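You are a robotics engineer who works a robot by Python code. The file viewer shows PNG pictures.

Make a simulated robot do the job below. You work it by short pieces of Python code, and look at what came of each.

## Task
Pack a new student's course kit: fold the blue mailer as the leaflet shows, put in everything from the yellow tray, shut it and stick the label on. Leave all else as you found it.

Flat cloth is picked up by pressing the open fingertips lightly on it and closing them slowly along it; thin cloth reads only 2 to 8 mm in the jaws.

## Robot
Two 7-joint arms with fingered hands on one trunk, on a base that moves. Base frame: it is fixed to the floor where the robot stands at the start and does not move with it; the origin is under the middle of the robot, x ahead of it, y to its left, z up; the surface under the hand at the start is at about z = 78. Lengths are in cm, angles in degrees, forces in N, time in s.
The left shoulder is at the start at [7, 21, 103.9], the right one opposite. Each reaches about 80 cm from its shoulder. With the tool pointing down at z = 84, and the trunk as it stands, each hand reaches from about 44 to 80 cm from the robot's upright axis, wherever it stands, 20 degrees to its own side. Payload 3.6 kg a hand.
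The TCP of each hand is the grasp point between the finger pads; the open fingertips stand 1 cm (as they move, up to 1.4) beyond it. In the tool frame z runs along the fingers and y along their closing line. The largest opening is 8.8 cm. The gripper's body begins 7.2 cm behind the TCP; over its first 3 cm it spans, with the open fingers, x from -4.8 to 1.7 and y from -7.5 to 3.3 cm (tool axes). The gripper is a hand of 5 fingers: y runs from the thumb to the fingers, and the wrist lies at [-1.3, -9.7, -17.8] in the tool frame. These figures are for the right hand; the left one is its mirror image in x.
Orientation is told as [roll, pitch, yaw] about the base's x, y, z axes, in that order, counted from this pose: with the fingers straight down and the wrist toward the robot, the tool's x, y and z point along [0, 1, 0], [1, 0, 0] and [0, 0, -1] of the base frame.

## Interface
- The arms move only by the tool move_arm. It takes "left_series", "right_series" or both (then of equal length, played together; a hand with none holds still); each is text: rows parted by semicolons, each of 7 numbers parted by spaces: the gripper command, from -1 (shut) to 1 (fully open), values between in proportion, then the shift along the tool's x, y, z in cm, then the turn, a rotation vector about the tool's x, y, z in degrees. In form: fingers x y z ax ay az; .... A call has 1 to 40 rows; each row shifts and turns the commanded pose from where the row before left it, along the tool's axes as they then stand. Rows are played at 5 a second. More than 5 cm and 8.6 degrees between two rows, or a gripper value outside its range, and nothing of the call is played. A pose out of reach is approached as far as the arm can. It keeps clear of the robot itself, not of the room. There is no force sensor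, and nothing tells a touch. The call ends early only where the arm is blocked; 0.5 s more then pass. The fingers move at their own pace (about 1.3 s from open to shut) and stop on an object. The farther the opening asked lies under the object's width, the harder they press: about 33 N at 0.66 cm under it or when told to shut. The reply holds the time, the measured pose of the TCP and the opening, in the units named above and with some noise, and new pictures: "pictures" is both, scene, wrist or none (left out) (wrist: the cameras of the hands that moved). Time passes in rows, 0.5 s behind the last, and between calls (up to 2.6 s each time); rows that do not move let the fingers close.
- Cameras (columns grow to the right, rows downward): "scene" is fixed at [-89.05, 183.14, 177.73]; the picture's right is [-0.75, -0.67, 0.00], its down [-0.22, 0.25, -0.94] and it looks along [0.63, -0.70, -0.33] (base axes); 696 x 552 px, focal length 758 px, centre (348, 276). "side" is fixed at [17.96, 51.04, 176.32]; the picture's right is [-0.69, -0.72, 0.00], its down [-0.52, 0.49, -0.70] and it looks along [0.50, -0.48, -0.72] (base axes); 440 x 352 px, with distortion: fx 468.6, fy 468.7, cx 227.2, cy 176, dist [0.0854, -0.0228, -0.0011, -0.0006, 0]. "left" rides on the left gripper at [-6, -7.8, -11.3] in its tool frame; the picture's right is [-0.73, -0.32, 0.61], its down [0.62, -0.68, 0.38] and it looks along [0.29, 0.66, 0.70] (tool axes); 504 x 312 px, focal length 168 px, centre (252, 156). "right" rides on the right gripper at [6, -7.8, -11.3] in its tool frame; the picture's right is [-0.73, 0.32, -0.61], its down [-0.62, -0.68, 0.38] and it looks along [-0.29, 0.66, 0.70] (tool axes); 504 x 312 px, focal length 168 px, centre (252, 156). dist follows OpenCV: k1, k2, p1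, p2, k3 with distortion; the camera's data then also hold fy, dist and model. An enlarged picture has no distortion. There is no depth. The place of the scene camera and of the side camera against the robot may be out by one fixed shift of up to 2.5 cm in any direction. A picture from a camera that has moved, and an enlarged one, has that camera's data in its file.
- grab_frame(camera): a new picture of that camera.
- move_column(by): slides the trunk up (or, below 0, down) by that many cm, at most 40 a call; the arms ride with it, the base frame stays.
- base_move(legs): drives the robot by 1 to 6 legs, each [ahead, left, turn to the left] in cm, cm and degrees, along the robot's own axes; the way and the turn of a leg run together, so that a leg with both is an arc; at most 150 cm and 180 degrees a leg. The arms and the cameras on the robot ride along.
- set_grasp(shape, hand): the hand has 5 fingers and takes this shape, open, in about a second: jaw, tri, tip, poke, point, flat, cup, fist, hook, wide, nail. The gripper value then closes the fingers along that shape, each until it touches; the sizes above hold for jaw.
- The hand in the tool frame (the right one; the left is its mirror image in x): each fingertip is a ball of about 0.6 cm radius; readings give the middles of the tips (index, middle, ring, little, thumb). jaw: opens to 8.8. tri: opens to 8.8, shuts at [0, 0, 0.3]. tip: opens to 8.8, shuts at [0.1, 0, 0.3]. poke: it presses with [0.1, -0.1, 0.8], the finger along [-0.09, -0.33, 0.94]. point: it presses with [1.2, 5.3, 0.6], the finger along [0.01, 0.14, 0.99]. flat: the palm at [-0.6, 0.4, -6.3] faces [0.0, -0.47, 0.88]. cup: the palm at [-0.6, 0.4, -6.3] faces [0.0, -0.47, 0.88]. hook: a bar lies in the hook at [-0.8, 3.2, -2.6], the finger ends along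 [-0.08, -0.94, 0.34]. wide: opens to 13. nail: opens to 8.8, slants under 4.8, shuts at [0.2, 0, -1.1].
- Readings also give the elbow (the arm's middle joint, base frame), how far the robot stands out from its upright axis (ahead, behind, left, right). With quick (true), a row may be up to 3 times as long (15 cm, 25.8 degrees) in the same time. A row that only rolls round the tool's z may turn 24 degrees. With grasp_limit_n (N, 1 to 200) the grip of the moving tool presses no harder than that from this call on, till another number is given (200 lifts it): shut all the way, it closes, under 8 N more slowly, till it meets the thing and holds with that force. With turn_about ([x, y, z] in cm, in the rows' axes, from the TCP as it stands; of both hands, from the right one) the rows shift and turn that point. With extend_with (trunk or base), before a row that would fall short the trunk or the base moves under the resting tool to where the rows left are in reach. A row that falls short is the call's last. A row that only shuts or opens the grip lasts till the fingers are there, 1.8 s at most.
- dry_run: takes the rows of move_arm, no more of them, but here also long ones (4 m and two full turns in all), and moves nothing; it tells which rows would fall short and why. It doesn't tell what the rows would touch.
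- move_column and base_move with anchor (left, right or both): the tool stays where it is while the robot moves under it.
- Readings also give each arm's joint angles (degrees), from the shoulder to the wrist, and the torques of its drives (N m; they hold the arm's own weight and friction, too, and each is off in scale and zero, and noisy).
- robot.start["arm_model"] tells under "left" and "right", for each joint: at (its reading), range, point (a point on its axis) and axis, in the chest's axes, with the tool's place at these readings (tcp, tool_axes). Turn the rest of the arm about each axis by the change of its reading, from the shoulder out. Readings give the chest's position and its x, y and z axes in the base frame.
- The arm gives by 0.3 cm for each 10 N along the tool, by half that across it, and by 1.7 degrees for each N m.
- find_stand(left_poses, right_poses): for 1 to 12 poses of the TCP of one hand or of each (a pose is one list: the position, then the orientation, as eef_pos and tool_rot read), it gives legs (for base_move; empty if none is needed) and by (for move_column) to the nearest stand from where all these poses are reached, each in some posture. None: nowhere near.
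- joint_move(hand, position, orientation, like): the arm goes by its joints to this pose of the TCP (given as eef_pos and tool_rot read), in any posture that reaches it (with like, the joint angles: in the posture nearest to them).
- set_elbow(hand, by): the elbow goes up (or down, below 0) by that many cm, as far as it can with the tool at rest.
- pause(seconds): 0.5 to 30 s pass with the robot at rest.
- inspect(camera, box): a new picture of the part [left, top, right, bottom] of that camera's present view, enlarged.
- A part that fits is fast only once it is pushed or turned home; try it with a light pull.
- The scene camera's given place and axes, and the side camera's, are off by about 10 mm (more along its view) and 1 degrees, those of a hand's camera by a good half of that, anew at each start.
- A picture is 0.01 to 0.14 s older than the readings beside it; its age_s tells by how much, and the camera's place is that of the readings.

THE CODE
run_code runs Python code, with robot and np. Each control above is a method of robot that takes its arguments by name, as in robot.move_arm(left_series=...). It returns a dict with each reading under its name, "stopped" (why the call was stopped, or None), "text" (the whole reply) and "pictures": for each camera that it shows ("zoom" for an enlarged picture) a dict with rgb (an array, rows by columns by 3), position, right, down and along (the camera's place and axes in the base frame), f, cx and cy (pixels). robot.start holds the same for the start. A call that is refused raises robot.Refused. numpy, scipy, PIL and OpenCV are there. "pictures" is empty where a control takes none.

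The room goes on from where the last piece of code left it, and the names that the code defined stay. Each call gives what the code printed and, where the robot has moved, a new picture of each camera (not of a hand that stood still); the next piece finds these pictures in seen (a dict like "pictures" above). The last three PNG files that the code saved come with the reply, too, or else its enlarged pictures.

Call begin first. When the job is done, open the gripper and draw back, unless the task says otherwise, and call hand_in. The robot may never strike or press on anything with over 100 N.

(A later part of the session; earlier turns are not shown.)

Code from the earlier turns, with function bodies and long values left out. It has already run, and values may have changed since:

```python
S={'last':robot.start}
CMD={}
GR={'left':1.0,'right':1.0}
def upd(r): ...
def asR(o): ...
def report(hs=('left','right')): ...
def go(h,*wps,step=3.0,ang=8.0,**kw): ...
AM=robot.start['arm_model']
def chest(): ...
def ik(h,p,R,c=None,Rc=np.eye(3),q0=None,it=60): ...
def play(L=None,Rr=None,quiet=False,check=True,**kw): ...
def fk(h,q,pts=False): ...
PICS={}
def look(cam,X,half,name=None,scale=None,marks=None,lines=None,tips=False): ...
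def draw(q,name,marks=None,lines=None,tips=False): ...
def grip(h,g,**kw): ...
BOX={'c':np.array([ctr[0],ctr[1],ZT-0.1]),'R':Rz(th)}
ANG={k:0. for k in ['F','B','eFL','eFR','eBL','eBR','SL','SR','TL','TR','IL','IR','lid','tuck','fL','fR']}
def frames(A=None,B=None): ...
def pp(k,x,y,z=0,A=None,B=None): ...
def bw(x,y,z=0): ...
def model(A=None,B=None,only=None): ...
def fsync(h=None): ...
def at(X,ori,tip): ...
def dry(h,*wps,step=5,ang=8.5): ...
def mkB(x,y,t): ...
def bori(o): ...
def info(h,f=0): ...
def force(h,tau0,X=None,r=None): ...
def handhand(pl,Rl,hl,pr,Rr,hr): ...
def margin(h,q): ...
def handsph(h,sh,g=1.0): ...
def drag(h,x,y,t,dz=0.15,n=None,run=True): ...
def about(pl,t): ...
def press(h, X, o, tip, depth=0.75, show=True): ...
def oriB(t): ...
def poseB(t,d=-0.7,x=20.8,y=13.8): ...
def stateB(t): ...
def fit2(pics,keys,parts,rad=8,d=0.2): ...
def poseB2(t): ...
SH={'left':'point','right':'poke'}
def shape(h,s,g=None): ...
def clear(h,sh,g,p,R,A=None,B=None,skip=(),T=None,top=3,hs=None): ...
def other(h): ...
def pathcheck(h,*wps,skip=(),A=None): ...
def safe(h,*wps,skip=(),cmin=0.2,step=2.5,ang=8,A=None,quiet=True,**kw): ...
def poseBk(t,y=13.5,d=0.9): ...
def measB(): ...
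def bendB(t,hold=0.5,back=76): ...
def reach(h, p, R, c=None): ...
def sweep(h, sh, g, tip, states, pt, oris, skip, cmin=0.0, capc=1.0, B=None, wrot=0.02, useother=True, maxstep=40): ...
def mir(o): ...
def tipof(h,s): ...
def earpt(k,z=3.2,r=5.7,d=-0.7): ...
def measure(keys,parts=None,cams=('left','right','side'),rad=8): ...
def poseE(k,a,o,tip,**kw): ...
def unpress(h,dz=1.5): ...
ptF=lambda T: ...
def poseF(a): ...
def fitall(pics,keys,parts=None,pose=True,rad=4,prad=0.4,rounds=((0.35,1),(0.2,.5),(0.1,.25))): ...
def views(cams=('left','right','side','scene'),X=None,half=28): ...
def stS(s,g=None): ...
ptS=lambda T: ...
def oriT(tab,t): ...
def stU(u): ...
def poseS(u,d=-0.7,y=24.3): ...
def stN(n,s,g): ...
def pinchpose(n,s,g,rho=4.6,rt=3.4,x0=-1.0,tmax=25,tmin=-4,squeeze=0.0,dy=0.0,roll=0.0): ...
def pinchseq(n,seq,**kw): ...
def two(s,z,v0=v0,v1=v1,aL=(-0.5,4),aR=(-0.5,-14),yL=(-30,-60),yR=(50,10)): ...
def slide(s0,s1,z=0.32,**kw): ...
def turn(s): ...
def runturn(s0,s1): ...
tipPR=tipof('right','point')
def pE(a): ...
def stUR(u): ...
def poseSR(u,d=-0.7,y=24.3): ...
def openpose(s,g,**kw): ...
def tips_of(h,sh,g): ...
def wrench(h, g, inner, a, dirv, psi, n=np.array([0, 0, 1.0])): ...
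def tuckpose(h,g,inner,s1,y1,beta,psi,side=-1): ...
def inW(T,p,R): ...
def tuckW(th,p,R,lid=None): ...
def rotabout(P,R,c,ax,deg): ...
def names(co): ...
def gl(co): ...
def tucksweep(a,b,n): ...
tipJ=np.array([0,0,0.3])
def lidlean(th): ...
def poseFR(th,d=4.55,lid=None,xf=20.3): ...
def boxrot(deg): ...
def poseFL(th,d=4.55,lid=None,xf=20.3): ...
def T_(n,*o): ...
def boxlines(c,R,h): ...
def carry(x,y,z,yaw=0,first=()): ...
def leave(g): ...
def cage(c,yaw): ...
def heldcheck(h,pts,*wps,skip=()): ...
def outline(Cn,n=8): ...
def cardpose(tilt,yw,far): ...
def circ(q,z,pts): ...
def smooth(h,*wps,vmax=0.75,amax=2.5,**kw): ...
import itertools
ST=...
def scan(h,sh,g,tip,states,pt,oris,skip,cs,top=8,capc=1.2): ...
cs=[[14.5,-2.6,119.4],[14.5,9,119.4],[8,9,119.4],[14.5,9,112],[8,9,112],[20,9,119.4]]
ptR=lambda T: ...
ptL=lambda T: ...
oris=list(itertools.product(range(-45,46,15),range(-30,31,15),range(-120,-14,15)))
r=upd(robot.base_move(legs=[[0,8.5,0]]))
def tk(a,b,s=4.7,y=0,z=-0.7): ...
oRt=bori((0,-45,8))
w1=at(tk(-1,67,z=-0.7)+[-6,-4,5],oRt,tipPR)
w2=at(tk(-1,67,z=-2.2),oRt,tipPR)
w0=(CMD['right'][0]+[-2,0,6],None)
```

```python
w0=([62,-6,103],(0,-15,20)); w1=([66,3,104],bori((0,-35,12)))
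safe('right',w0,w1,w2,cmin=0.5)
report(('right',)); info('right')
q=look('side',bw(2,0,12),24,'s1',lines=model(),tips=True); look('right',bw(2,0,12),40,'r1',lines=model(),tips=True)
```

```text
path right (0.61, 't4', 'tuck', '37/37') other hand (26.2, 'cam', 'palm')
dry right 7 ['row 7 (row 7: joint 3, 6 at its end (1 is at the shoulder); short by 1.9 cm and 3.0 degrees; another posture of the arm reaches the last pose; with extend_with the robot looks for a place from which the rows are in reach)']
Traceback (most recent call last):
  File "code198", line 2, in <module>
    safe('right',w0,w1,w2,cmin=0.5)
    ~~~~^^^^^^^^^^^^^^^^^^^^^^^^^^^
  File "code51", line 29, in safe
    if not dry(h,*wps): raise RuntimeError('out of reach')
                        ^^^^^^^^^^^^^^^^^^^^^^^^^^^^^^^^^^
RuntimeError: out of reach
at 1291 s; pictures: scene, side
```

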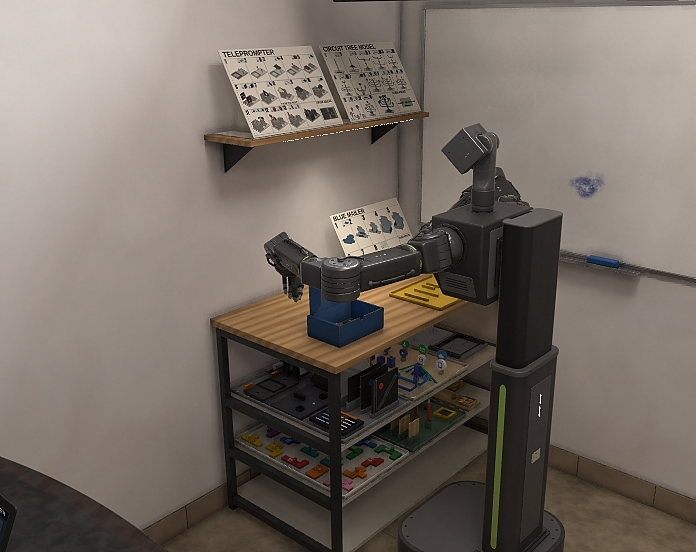

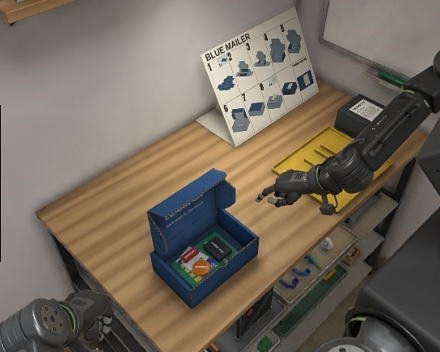

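```python
print(AM['right']['range'])
c,Rc=chest()
def bestq(h,p,R,n=40,c=None,seed=0,top=3):
    rng=np.random.default_rng(seed); rg=np.array(AM[h]['range']); out=[]
    c_,Rc_=chest()
    if c is not None: c_,Rc_=np.array(c,float),np.eye(3)
    for i in range(n):
        q,e=ik(h,p,R,c=c_,Rc=Rc_,q0=rng.uniform(rg[:,0]+10,rg[:,1]-10),it=50)
        if e<0.1:
            x,Rt,P,A=fk(h,q,True); out.append((round(margin(h,q)),q.round(),(c_+Rc_@P[3]).round()))
    out.sort(key=lambda t:-t[0]); return out[:top]
for o in [(0,-45,8),(0,-50,15),(10,-50,5)]:
  for a,b in [(0,67),(45,75),(62,109)]:
    print(o,a,b,bestq('right',*at(tk(a,b),bori(o),tipPR),n=25,top=2))
```

```text
[[-66.0, 170.0], [-23.0, 147.0], [-147.0, 147.0], [2.0, 144.0], [-164.0, 164.0], [-81.0, 81.0], [-172.0, 172.0]]
(0, -45, 8) 0 67 [(20, array([  18.,    8.,  -46.,  117.,  144.,   61., -134.]), array([ 33., -18.,  91.])), (20, array([   8.,   -3.,  -36.,  117.,  144.,   51., -149.]), array([ 28., -12.,  90.]))]
(0, -45, 8) 45 75 [(23, array([ -15.,    2.,  -41.,  121.,  121.,   39., -132.]), array([ 16., -14.,  89.])), (20, array([  5.,  18., -60., 121., -57., -61.,  66.]), array([ 25., -22.,  90.]))]
(0, -45, 8) 62 109 [(19, array([ -19.,   -4.,  -33.,  109.,  107.,   25., -119.]), array([ 14., -12.,  90.])), (13, array([ -23.,  -10.,  -28.,  109.,  107.,   18., -125.]), array([12., -9., 91.]))]
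(0, -50, 15) 0 67 [(17, array([  17.,   14.,  -46.,  117.,  147.,   48., -130.]), array([ 32., -21.,  91.])), (16, array([  14.,   11.,  -41.,  117.,  148.,   46., -136.]), array([ 31., -19.,  90.]))]
(0, -50, 15) 45 75 [(24, array([ -15.,    6.,  -37.,  120.,  123.,   27., -130.]), array([ 15., -16.,  89.])), (24, array([ -15.,    6.,  -38.,  120.,  122.,   28., -129.]), array([ 16., -17.,  89.]))]
(0, -50, 15) 62 109 [(34, array([  5.,  23., -61., 107., -71., -47.,  88.]), array([ 25., -25.,  90.])), (28, array([ -15.,    5.,  -35.,  107.,   99.,   21., -104.]), array([ 16., -16.,  89.]))]
(10, -50, 5) 0 67 [(21, array([  14.,   10.,  -43.,  116.,  143.,   47., -127.]), array([ 31., -19.,  90.])), (20, array([  10.,    6.,  -39.,  116.,  144.,   43., -133.]), array([ 29., -16.,  90.]))]
(10, -50, 5) 45 75 [(26, array([ -16.,    4.,  -38.,  118.,  116.,   27., -118.]), array([ 15., -16.,  89.])), (22, array([ -19.,   -1.,  -34.,  118.,  119.,   22., -125.]), array([ 13., -13.,  90.]))]
(10, -50, 5) 62 109 [(30, array([-13.,   7., -39., 106.,  96.,  27., -92.]), array([ 17., -17.,  89.])), (14, array([ 24.,  26., -84., 106., -64., -67., 104.]), array([ 33., -26.,  93.]))]
at 1291 s; pictures: none, as the robot has not moved
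```

```python
safe('right',([62,-7,103],(0,-20,20)),([66,-8,106],(0,-48,20)),cmin=1.0); report(('right',)); print(S['last']['right_elbow'])
r=upd(robot.set_elbow(hand='right',by=-28)); print(r['stopped']); report(('right',)); print(r['right_elbow'],r['chest position'])
oRt=bori((0,-48,10))
w1=at(tk(-1,67,z=-4.5)+[-1,-2,0],oRt,tipPR); w2=at(tk(-1,67,z=-2.2),oRt,tipPR)
pathcheck('right',w1,w2); dry('right',w1,w2,*[at(tk(a,b),oRt,tipPR) for a,b in [(0,67),(15,70),(30,73),(45,75),(52,80),(57,109),(65,109)]])
```

```text
path right (4.95, 't0', 'fR', '4/20') other hand (41.2, 't0', 'f1')
dry right 6 ok
right pos [ 65.87  -8.07 105.91] rpy [ -0.1 -47.8  20.1] w 0.01 err [-0.13 -0.07 -0.09] aerr 0.2 q [96, 64, -118, 136, -21, -54, 108]
[36.99, -41.58, 120.38]
None
right pos [ 66.    -7.98 105.92] rpy [  0.1 -48.   19.9] w 0.01 err [ 0.    0.02 -0.08] aerr 0.1 q [10, 32, -15, 136, 13, -48, 24]
[28.78, -31.03, 94.39] [14.63, 5.89, 119.48]
path right (0.44, 't4', 'tuck', '26/26') other hand (27.0, 'cam', 'palm')
dry right 11 ok
at 1296 s; pictures: scene, right, side
```

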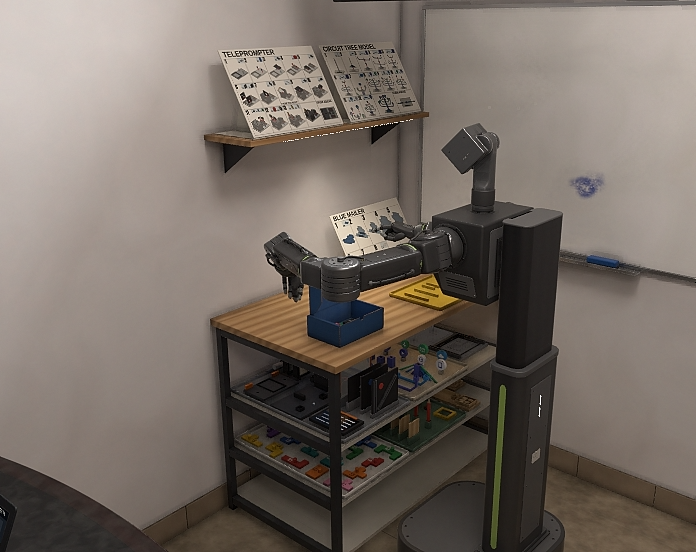

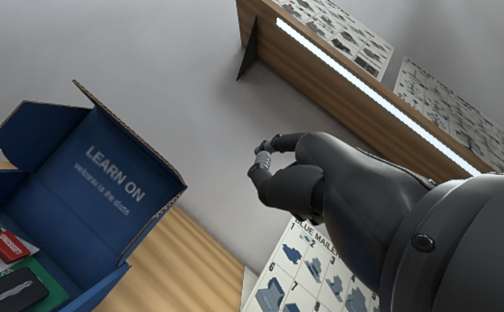

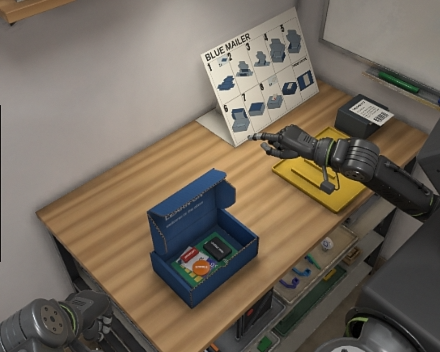

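```python
go('right',w1,w2,step=2,quiet=True); upd(robot.pause(seconds=0.5)); fsync('right'); info('right')
tauR0=np.array(S['last']['right_joint torques'])
go('right',*[at(tk(a,b),oRt,tipPR) for a,b in [(-1,67),(4,69),(10,70.5),(16,72),(22,73)]],step=0.6,quiet=True); upd(robot.pause(seconds=0.5)); info('right')
ANG.update(lid=22,tuck=73)
look('side',bw(0,0,10),22,'s1'); look('right',bw(1,0,11),30,'r1'); look('left',bw(1,0,11),24,'l1')
fitall([PICS['s1'],PICS['r1'],PICS['l1']],['lid','tuck','fL','fR'],pose=True,prad=0.2)
for n in ('s1','r1','l1'): draw(PICS[n],n+'.png',None,model(),True)
```

```text
right err [0. 0. 0.] tip [ 3.54  0.   24.96] [1.25, 5.32, 0.03] tau [9.58, -1.63, 2.22, 3.61, -0.62, 0.31, 0.07]
right err [-0.03  0.14  0.12] tip [-3.33  0.08 20.47] [1.18, 5.19, 0.01] tau [6.74, -1.78, 1.64, 3.98, -0.67, 0.26, 0.07]
pose [68.    9.07 -0.27] {'lid': 16.0, 'tuck': 83.5, 'fL': 92.8, 'fR': 92.2}
at 1304 s; pictures: scene, right, side, s1.png, r1.png, l1.png
```

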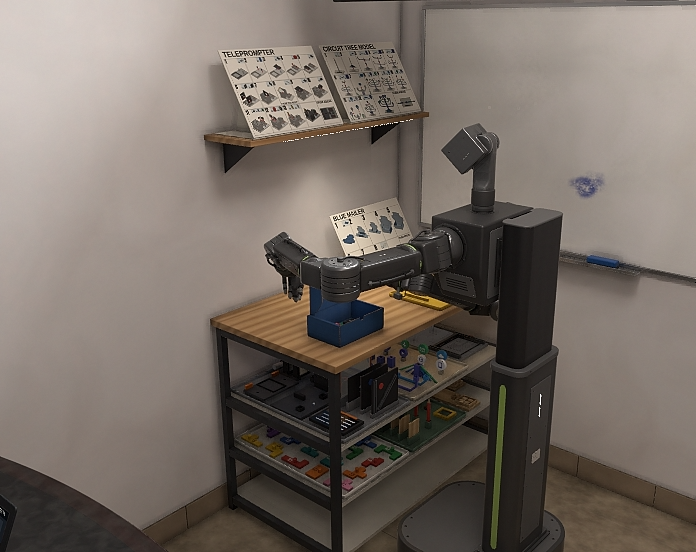

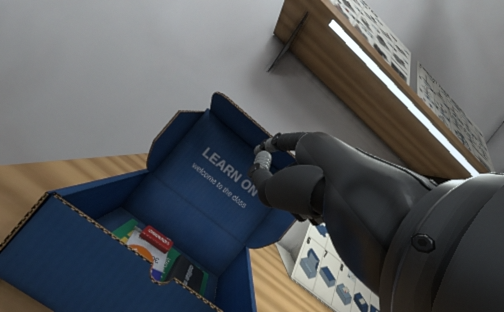

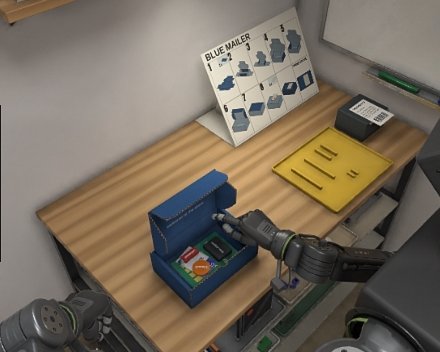

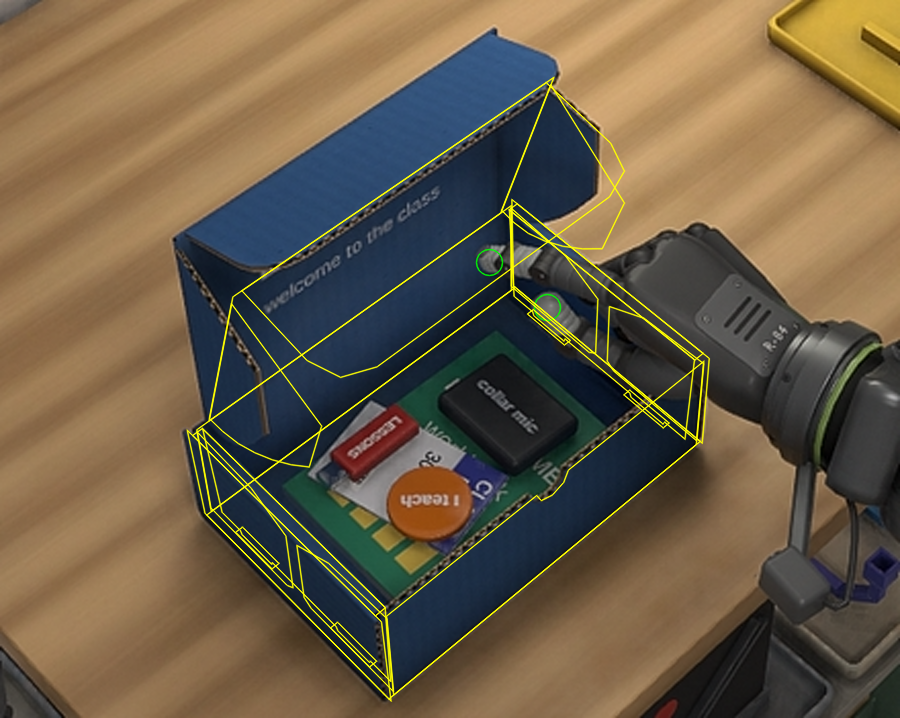

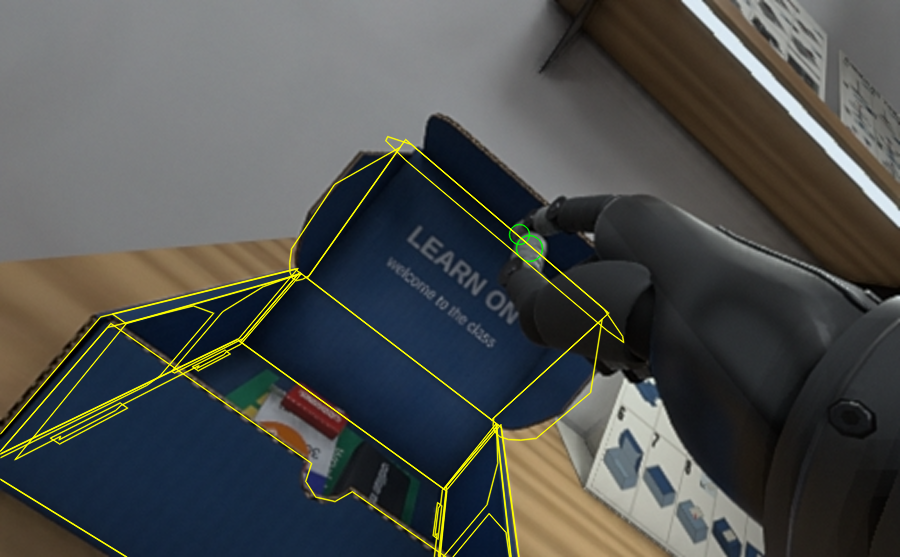

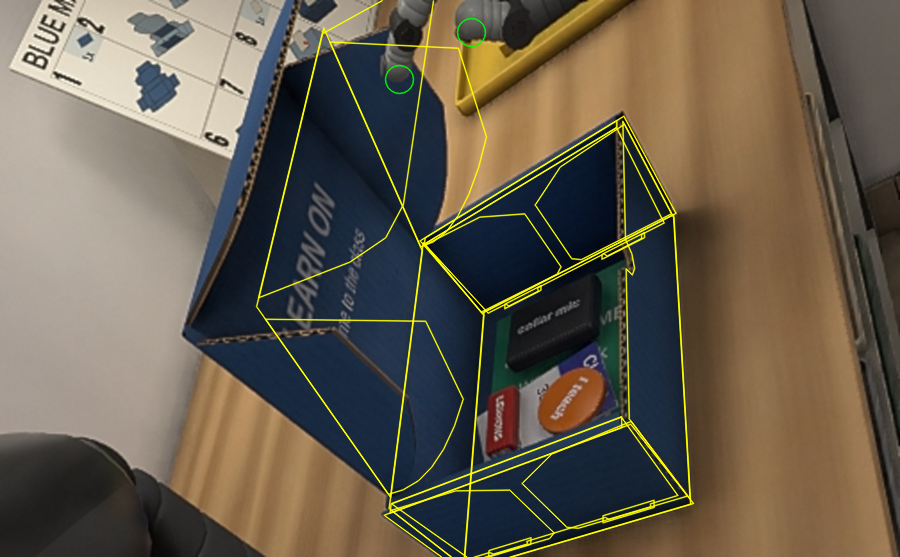

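```python
ANG.update(lid=0,tuck=68,fL=84.5,fR=82); BOX.update(mkB(68.1,9.1,-0.1))
look('scene',bw(2,0,10),24,'c1')
fitall([PICS['s1'],PICS['r1'],PICS['l1']],['lid','tuck','fL','fR'],pose=True,prad=0.2)
for n in ('s1','r1','l1'): draw(PICS[n],n+'.png',None,model(),True)
```

```text
pose [68.04  9.05 -0.21] {'lid': -0.8, 'tuck': 70.6, 'fL': 83.0, 'fR': 82.8}
at 1304 s; pictures: s1.png, r1.png, l1.png
```

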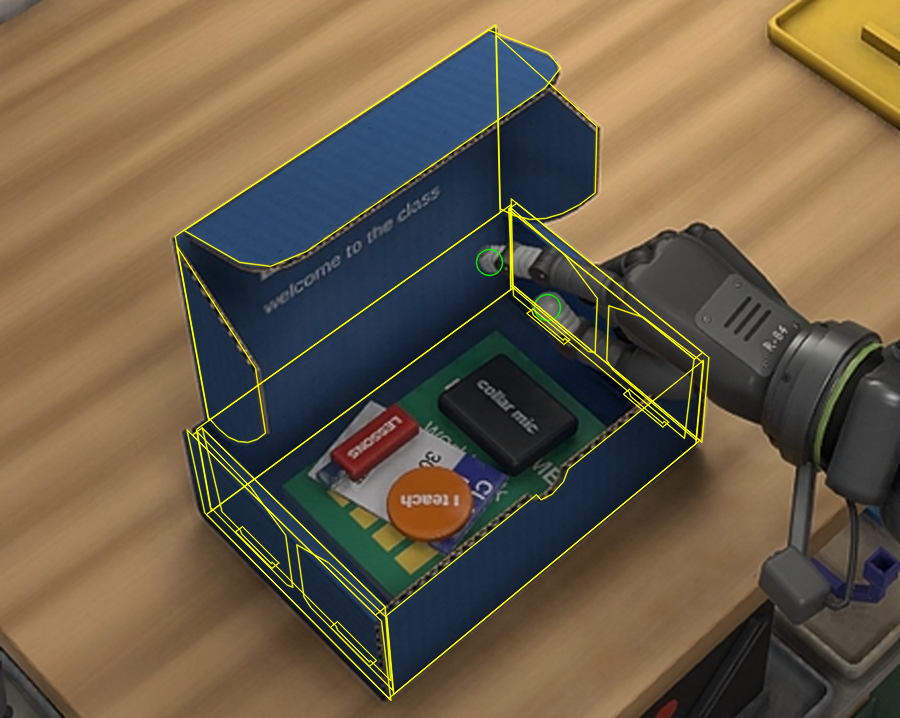

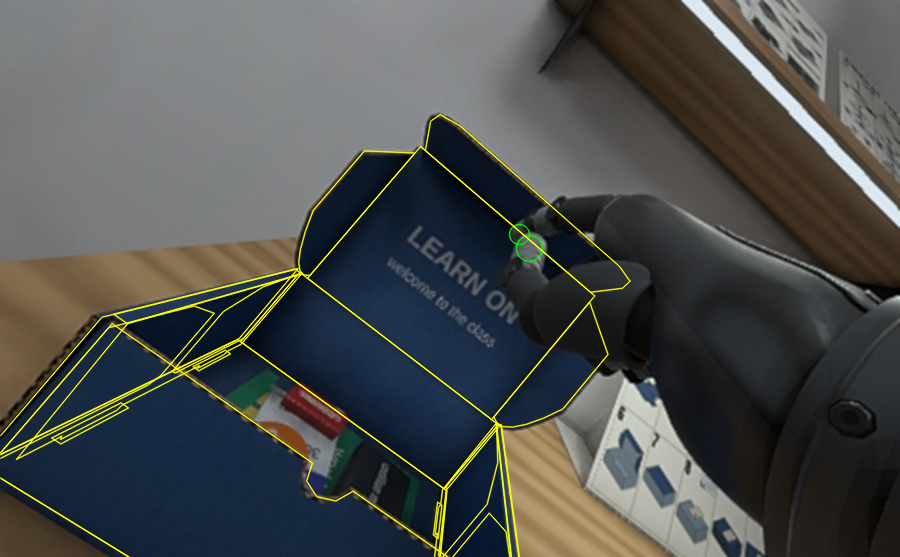

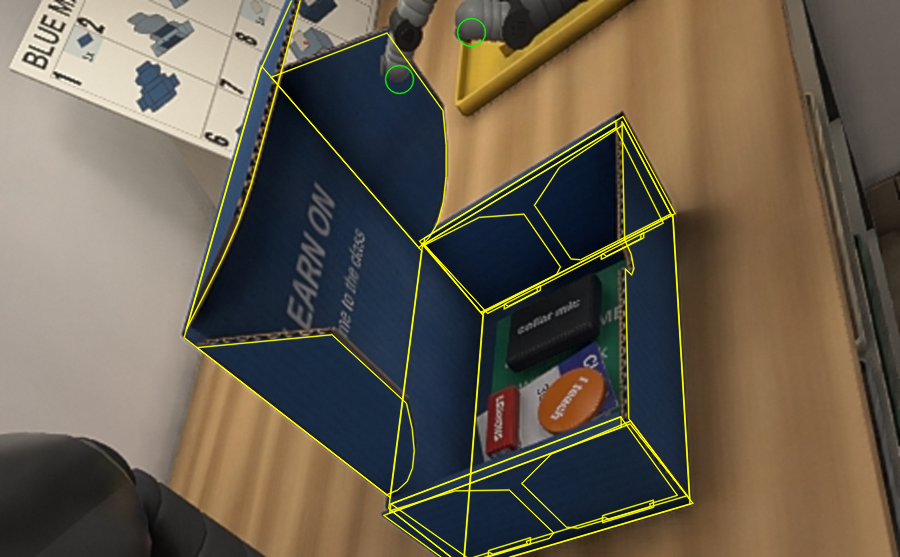

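```python
def ld(a,r=12.3,y=4.0,z=-0.7): return pp('lid',14.45+r,y,z,A=dict(lid=a))
def atL(a,o,r=12.3,y=4.0,z=-0.7):
    R=asR(o); n=-frames(dict(lid=a))['lid'][:3,2]   # outward normal
    tips=np.array(LT)[[0,1,2,4]]; k=np.argmin(tips@R.T@n)
    return at(ld(a,r,y,z),R,tips[k])
LT=S['last']['left_fingertips']; print(LT)
hl=handsph('left','jaw',-0.95); hr=handsph('right','point',1)
SKL=[('t0 t1 t2 t4 f0 f1 f2 f4','lid')]
for o in [(0,10,-85),(0,20,-75),(0,15,-90),(-10,15,-75)]:
    print(o)
    for a,b,r in [(-1,72,12.6),(10,82,12.5),(25,85,12.2),(40,85,11.5),(50,88,11),(57,109,11),(65,109,11),(90,90,11)]:
        p,R=atL(a,bori(o),r); T=frames(dict(lid=a,tuck=b)); pr,Rr=at(tk(a,b,4.3),oRt,tipPR)
        print('  ',a,clear('left',None,None,p,R,T=T,skip=[('f0 f1 f2 f4','lid')],hs=hl,top=2),round(reach('left',p,R)),handhand(p,R,hl,pr,Rr,hr))
```

```text
[[-0.46, 0.7, 0.39], [0.91, 0.7, 0.37], [2.32, 0.73, -0.04], [3.63, 0.89, -0.99], [-0.07, -0.65, 0.22]]
(0, 10, -85)
   -1 [(-0.04, 't0', 'lid'), (-0.0, 'f0', 'tuck')] 16 (3.8, 'f0', 't0')
   10 [(-0.02, 't0', 'lid'), (0.28, 'f0', 'tuck')] 22 (4.8, 'f0', 't0')
   25 [(0.0, 't0', 'lid'), (0.77, 'f0', 'tuck')] 30 (5.4, 'f0', 't0')
   40 [(0.03, 't0', 'lid'), (1.46, 'f0', 'tuck')] 36 (6.0, 'f0', 't0')
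   50 [(0.05, 't0', 'lid'), (2.13, 'f0', 'tuck')] 39 (6.2, 't0', 't0')
   57 [(0.06, 't0', 'lid'), (2.26, 'f0', 'tuck')] 42 (5.6, 't0', 't0')
   65 [(0.07, 't0', 'lid'), (2.36, 't0', 'tuck')] 44 (5.6, 't0', 't0')
   90 [(0.07, 't1', 'lid'), (1.13, 't0', 'tuck')] 52 (5.6, 't0', 't0')
(0, 20, -75)
   -1 [(-0.04, 't0', 'lid'), (0.08, 'f4', 'tuck')] 16 (4.1, 'f0', 't0')
   10 [(-0.02, 't0', 'lid'), (0.4, 'f4', 'tuck')] 22 (4.9, 'f0', 't0')
   25 [(0.01, 't0', 'lid'), (0.83, 'f4', 'tuck')] 29 (5.5, 'f0', 't0')
   40 [(0.03, 't0', 'lid'), (1.57, 'f4', 'tuck')] 34 (6.0, 'f0', 't0')
   50 [(0.05, 't0', 'lid'), (2.24, 'f4', 'tuck')] 38 (6.2, 't0', 't0')
   57 [(0.06, 't0', 'lid'), (2.35, 't0', 'tuck')] 40 (5.6, 't0', 't0')
   65 [(0.07, 't0', 'lid'), (2.36, 't0', 'tuck')] 43 (5.6, 't0', 't0')
   90 [(0.08, 't1', 'lid'), (1.17, 't0', 'tuck')] 50 (5.5, 't0', 't0')
(0, 15, -90)
   -1 [(-0.04, 't0', 'lid'), (-0.02, 'f0', 'tuck')] 11 (3.5, 'f0', 't0')
   10 [(-0.02, 't0', 'lid'), (0.19, 'f0', 'tuck')] 18 (4.5, 'f0', 't0')
   25 [(0.01, 't0', 'lid'), (0.69, 'f0', 'tuck')] 25 (5.2, 'f0', 't0')
   40 [(0.03, 't0', 'lid'), (1.43, 'f0', 'tuck')] 31 (5.8, 'f0', 't0')
   50 [(0.05, 't0', 'lid'), (2.06, 'f0', 'tuck')] 35 (6.2, 'f0', 't0')
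   57 [(0.06, 't0', 'lid'), (2.2, 'f0', 'tuck')] 37 (5.6, 't0', 't0')
   65 [(0.07, 't0', 'lid'), (2.34, 'f0', 'tuck')] 39 (5.6, 't0', 't0')
   90 [(0.07, 't1', 'lid'), (1.13, 't0', 'tuck')] 48 (5.7, 't0', 't0')
(-10, 15, -75)
   -1 [(-0.03, 't0', 'lid'), (0.21, 'f4', 'tuck')] -10 (4.8, 'f0', 't0')
   10 [(-0.01, 't0', 'lid'), (0.49, 'f4', 'tuck')] 13 (5.4, 'f0', 't0')
   25 [(0.02, 't0', 'lid'), (0.9, 'f4', 'tuck')] 21 (5.7, 'f0', 't0')
   40 [(0.05, 't0', 'lid'), (1.72, 'f4', 'tuck')] 27 (6.1, 't0', 't0')
   50 [(0.06, 't0', 'lid'), (2.34, 'f4', 'tuck')] 31 (6.3, 't0', 't0')
   57 [(0.07, 't0', 'lid'), (2.36, 't0', 'tuck')] 33 (5.6, 't0', 't0')
   65 [(0.08, 't0', 'lid'), (2.38, 't0', 'tuck')] 35 (5.6, 't0', 't0')
   90 [(0.08, 't1', 'lid'), (1.3, 't0', 'tuck')] 43 (5.7, 't0', 't0')
at 1304 s; pictures: none, as the robot has not moved
```

```python
oLt=bori((0,12,-80))
oRt=bori((0,-45,10))
p=CMD['right'][0]
safe('right',(p+[-1,0,6.5],oRt),at(tk(-1,71,4.2,z=-2.0),oRt,tipPR),cmin=0.1,step=2)
wl=atL(-1,oLt,12.3,4,z=-2.0)
safe('left',([64,36,105],(0,5,-70)),([78,26,102],oLt),wl,cmin=0.5)
upd(robot.pause(seconds=0.5)); report(('left','right')); info('right'); info('left'); print(S['last']['chest position'])
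tauR0=np.array(S['last']['right_joint torques']); tauL0=np.array(S['last']['left_joint torques'])
look('side',bw(2,0,14),20,'s1',lines=model(),tips=True); look('right',bw(1,0,14),30,'r1',lines=model(),tips=True); look('scene',bw(2,0,14),20,'c1',lines=model(),tips=True)
```

```text
path right (0.27, 'f1', 'tuck', '22/22') other hand (27.0, 'cam', 'palm')
dry right 4 ok
path left (1.32, 't0', 'lid', '57/57') other hand (4.4, 'palm', 't0')
dry left 9 ok
left pos [77.64 13.68 98.51] rpy [  0.1  11.9 -80.1] w 0.21 err [ 0.18 -0.01  0.12] aerr 0.2 q [93, 17, -99, 51, 116, -68, -51]
right pos [68.18  7.16 99.33] rpy [  0.3 -45.1   9.4] w 8.05 err [-0.05 -0.02  0.19] aerr 0.3 q [22, 11, -48, 118, -31, -63, 48]
right err [-0.05 -0.02  0.19] tip [ 3.57 -0.12 24.73] [1.18, 5.19, 0.01] tau [9.74, -1.94, 2.31, 3.48, -0.63, 0.33, 0.06]
left err [ 0.18 -0.01  0.12] tip [ 9.24  3.99 19.71] [-0.46, 0.7, 0.39] tau [16.94, -0.37, 4.47, -2.0, 0.45, 0.19, 0.03]
[14.8, 5.86, 119.13]
at 1312 s; pictures: scene, right, left, side, s1.png, r1.png, c1.png
```

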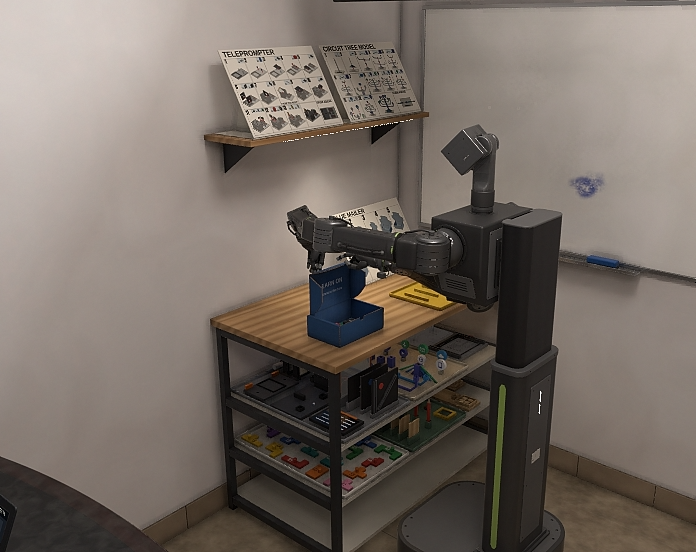

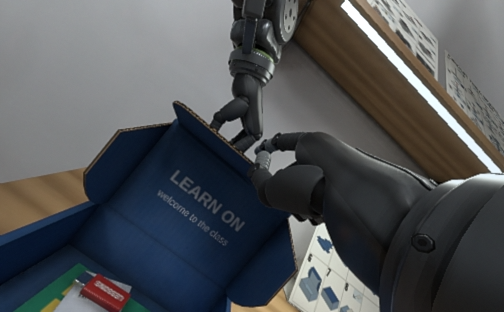

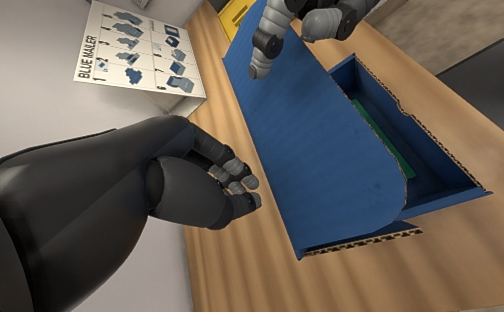

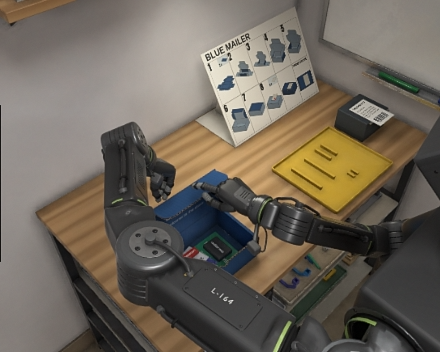

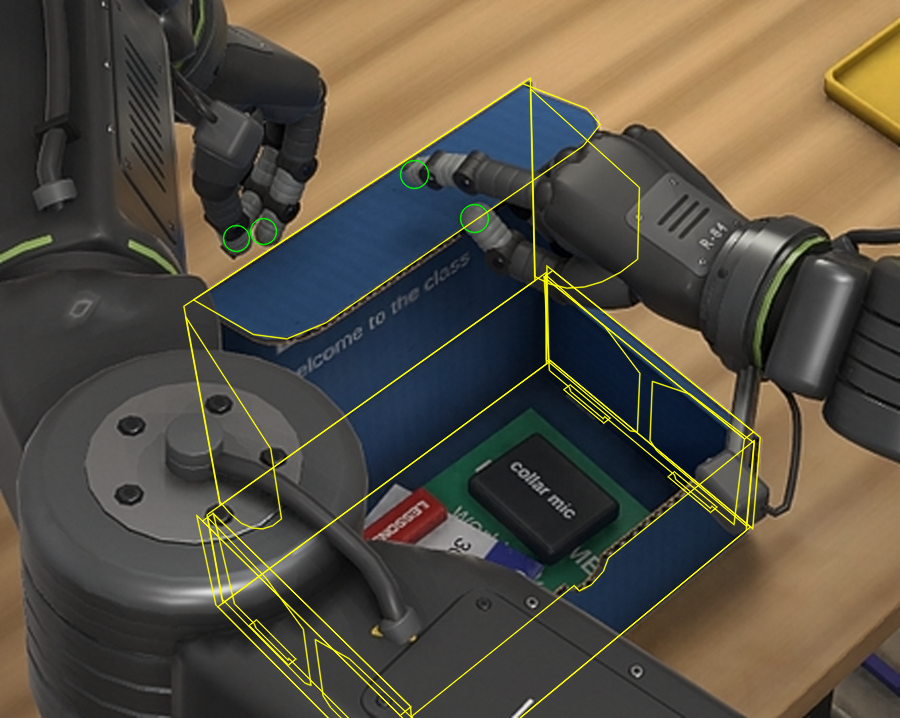

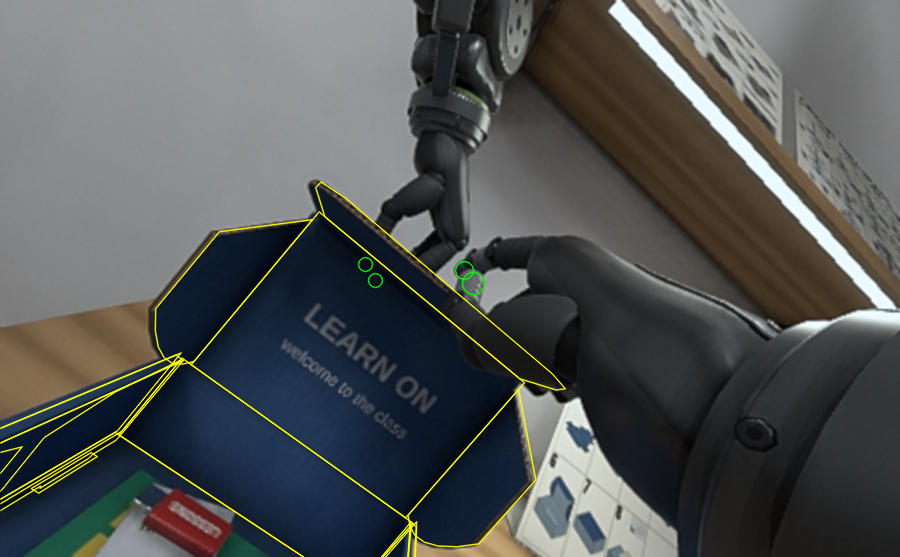

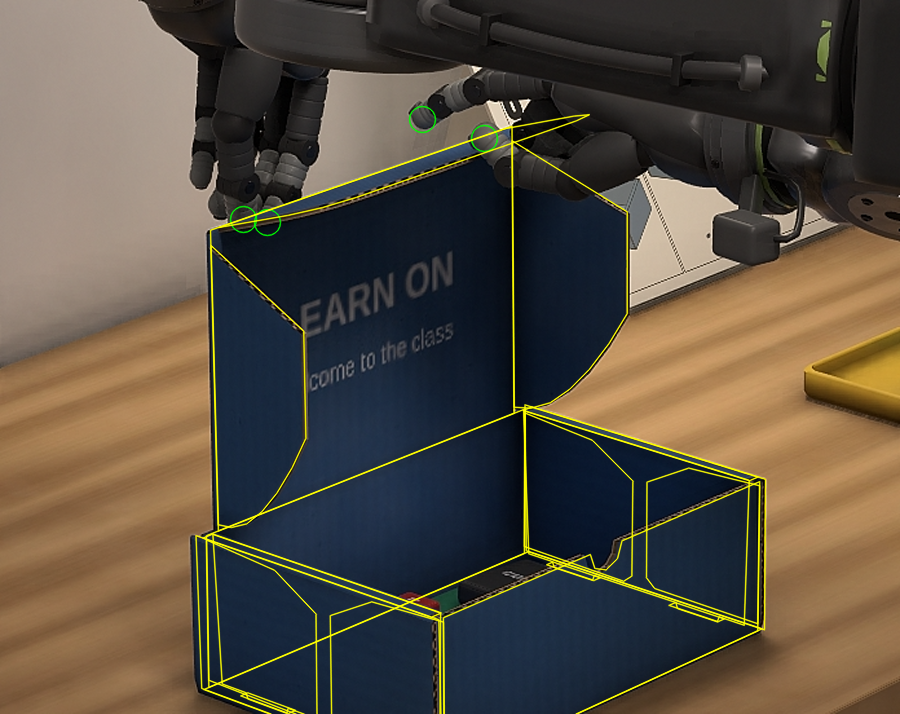

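```python
DS=dict(a=-1,b=71,r=12.3,s=4.2,zl=-2.0,zr=-2.0)
def duo(n,**t):
    D0=dict(DS); D1={**DS,**t}; L=[];Rr=[]
    for i in range(1,n+1):
        D={k:D0[k]+(D1[k]-D0[k])*i/n for k in D0}
        L.append(atL(D['a'],oLt,D['r'],4,D['zl'])); Rr.append(at(tk(D['a'],D['b'],D['s'],z=D['zr']),oRt,tipPR))
    play((L,[GR['left']]*n),(Rr,[GR['right']]*n),quiet=True); DS.update(D1)
def see(keys=('lid','tuck','fL','fR'),prad=0.3,half=20):
    upd(robot.pause(seconds=0.5)); info('left'); info('right')
    look('right',bw(0,0,9),30,'r1'); look('scene',bw(0,0,10),half,'c1'); look('left',bw(-1,0,9),22,'l1'); look('side',bw(0,0,9),half,'s1')
    fitall([PICS[k] for k in ('r1','c1','l1')],list(keys),pose=True,prad=prad)
    for n in ('l1','r1','c1'): draw(PICS[n],n+'.png',None,model(),True)
    print('F left',force('left',tauL0).round(1))
duo(4,zl=-0.7,zr=-0.7); duo(5,a=4,b=84); duo(10,a=20,b=88,r=12.0)
ANG.update(lid=20,tuck=86); see()
```

```text
left err [-0.04  0.06  0.09] tip [ 3.37  4.06 18.85] [-0.46, 0.7, 0.39] tau [15.36, -1.06, 5.65, -2.03, 0.46, 0.27, 0.0]
right err [ 0.03 -0.01  0.18] tip [-2.22 -0.01 20.  ] [1.26, 5.36, -0.05] tau [6.17, -1.25, 1.38, 3.3, -0.28, 0.12, 0.02]
pose [68.11  9.27 -0.39] {'lid': 20.6, 'tuck': 80.5, 'fL': 84.5, 'fR': 81.7}
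F left [ 0.2 -1.4 -1.6]
at 1318 s; pictures: scene, right, left, side, l1.png, r1.png, c1.png
```

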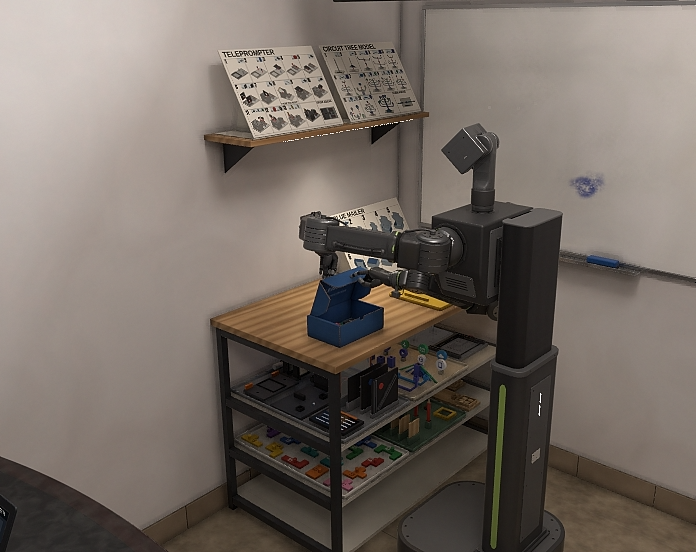

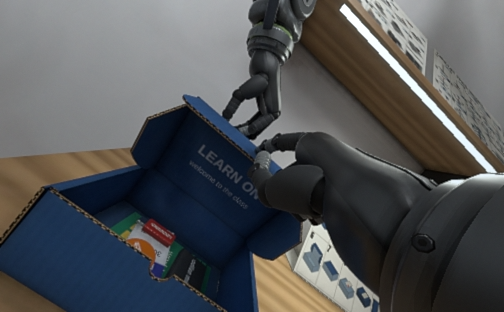

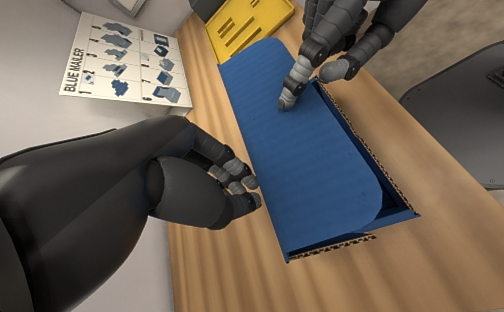

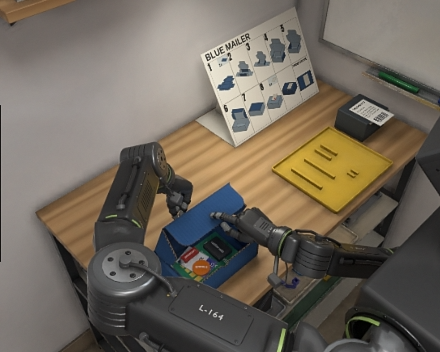

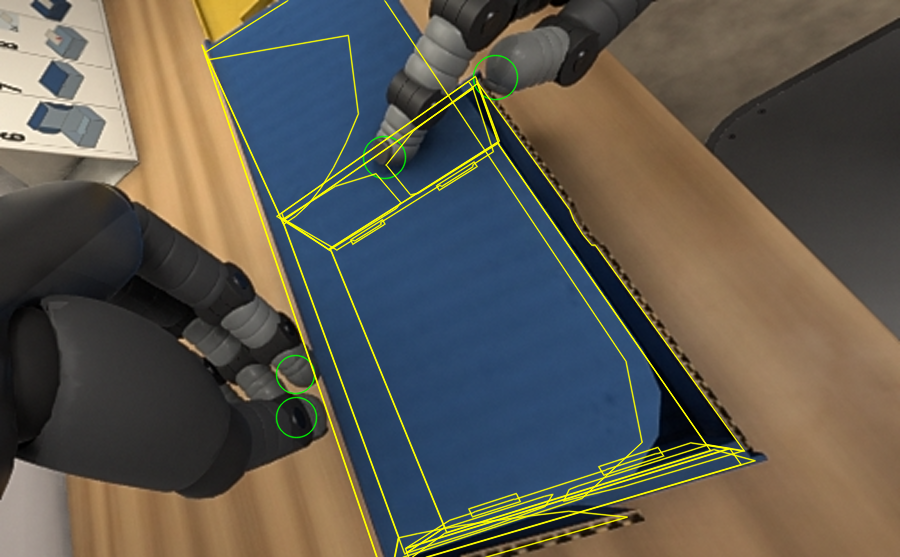

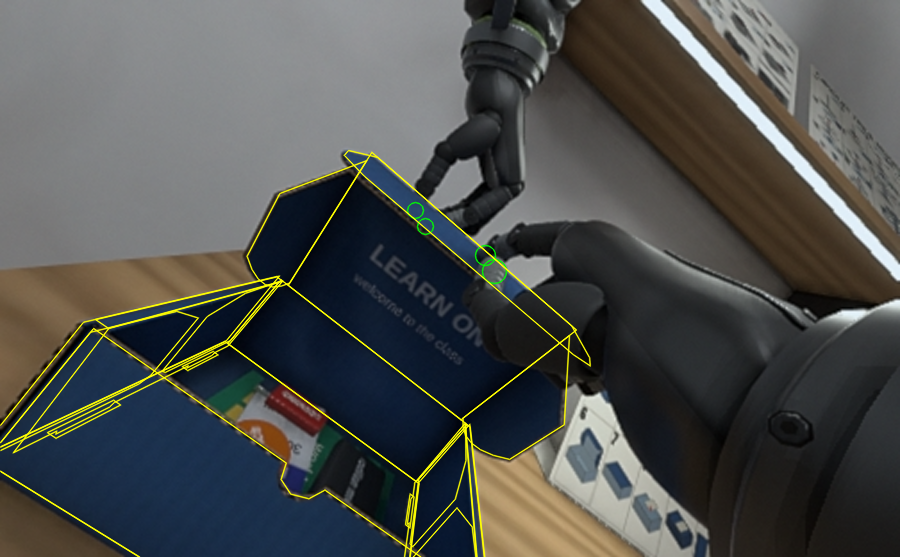

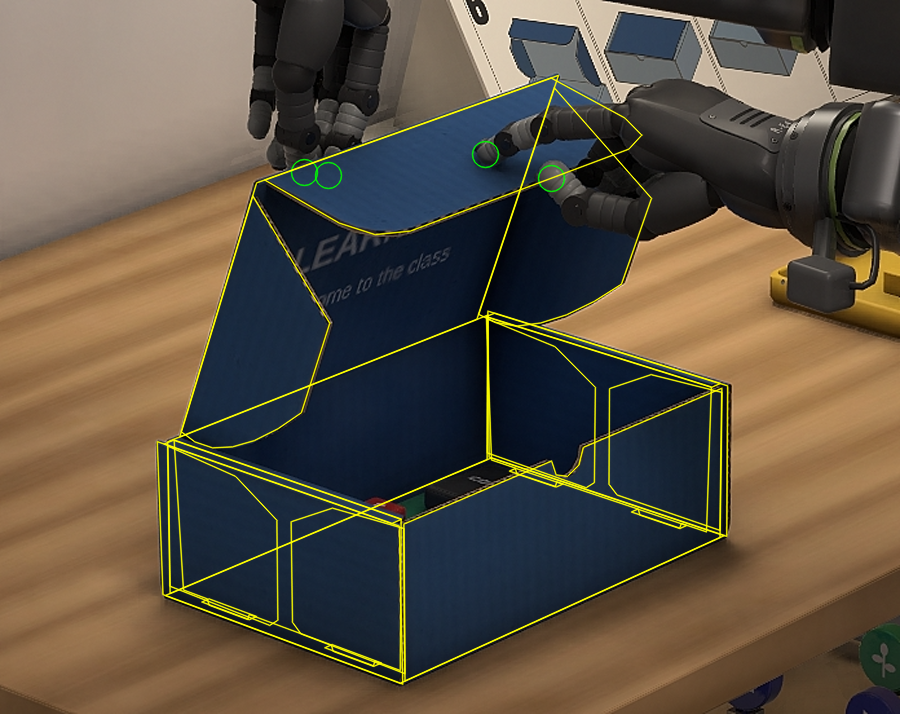

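```python
BOX.update(mkB(68.05,9.08,-0.2))
duo(6,a=29,b=88,r=11.8)
ANG.update(lid=29.5,tuck=81); upd(robot.pause(seconds=0.5)); info('left'); info('right'); print('F left',force('left',tauL0).round(1))
look('scene',bw(4,10,8),9,'c1'); look('right',bw(4,-10,8),10,'r2'); look('right',bw(4,10,8),10,'r1')
```

```text
left err [0.06 0.09 0.1 ] tip [ 1.78  4.07 18.01] [-0.5, 0.71, 0.35] tau [14.03, -1.28, 5.29, -1.16, 0.61, 0.12, 0.07]
right err [-0.14  0.05  0.16] tip [-4.33 -0.07 18.3 ] [1.17, 5.21, -0.08] tau [5.4, -1.25, 1.34, 3.04, -0.15, -0.03, 0.01]
F left [-1.1 -2.1 -3.4]
at 1320 s; pictures: scene, right, left, side, c1.png, r2.png, r1.png
```

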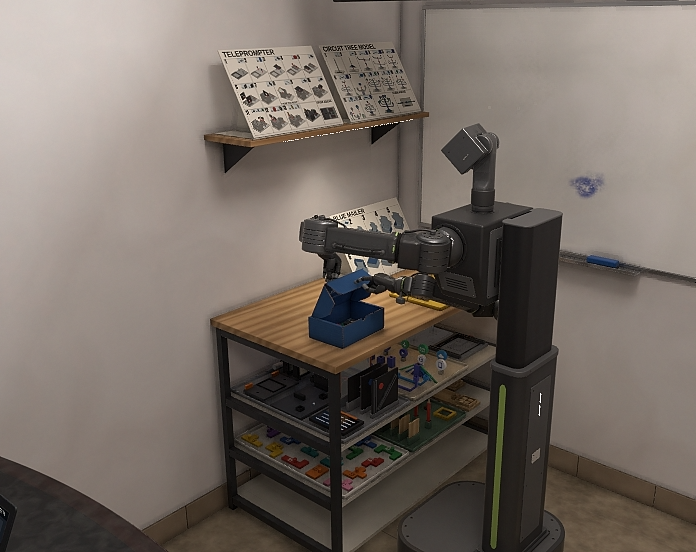

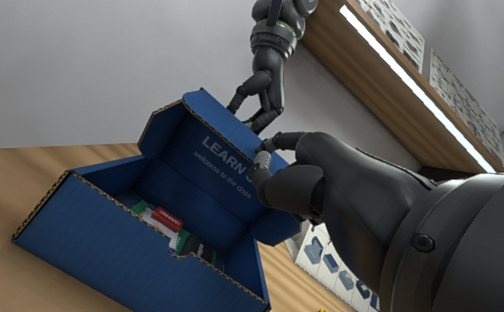

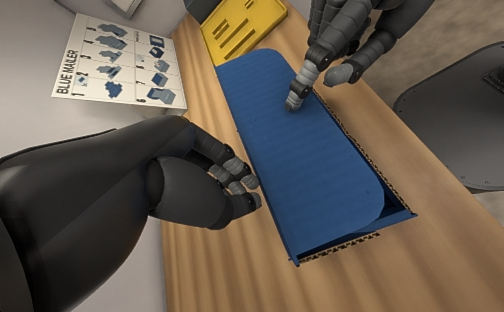

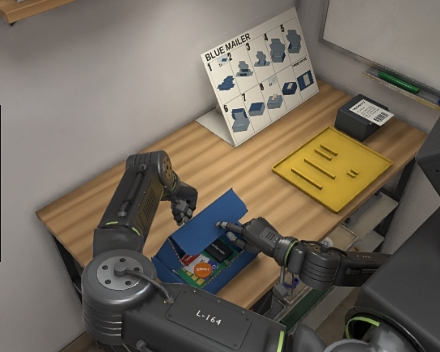

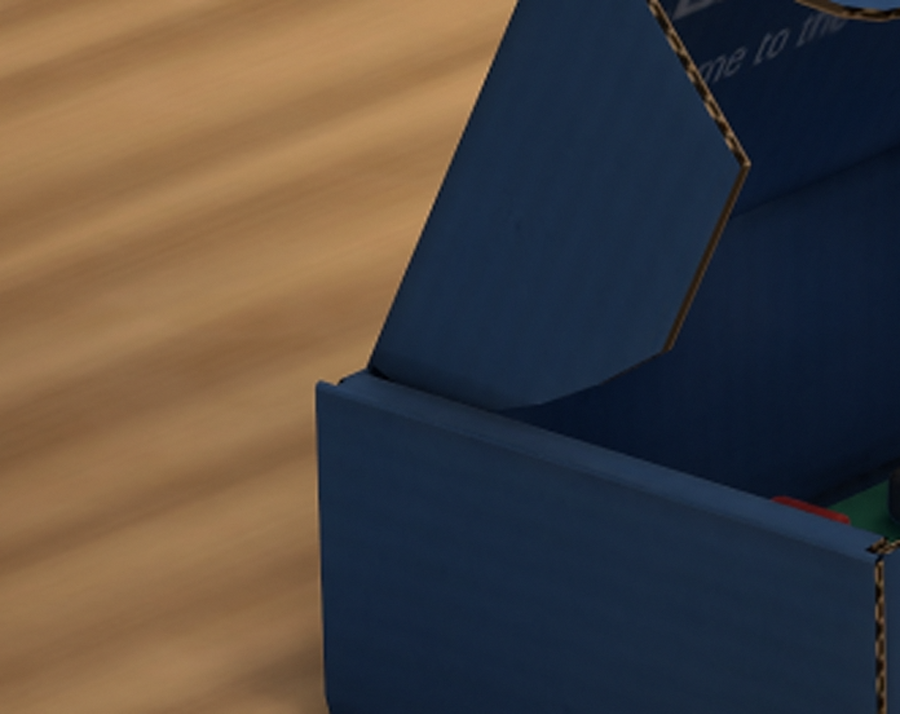

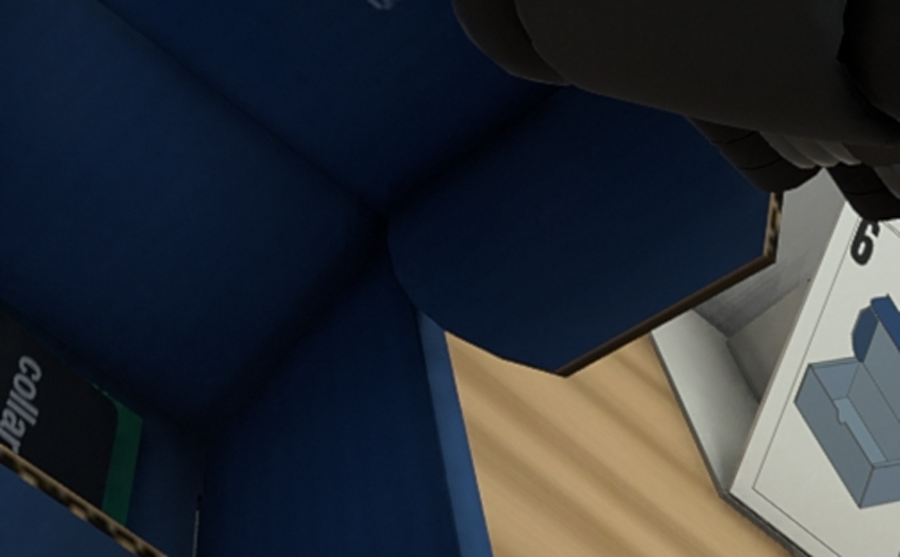

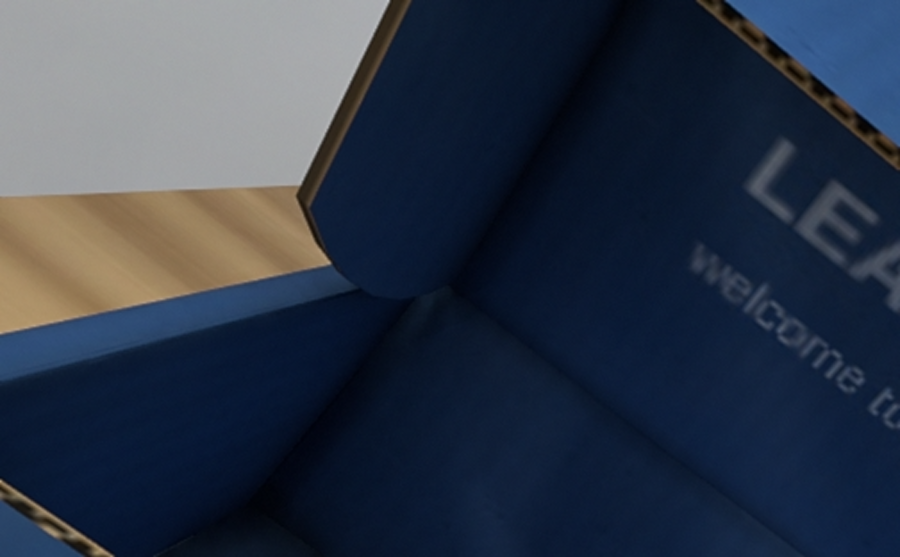

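```python
look('right',bw(0,0,9),30,'r1'); look('scene',bw(0,0,10),20,'c1'); look('left',bw(-1,0,9),22,'l1'); look('side',bw(0,0,9),20,'s1')
for n in ('s1','r1','c1'): draw(PICS[n],n+'.png',None,model(),True)
```

```text
at 1320 s; pictures: s1.png, r1.png, c1.png
```

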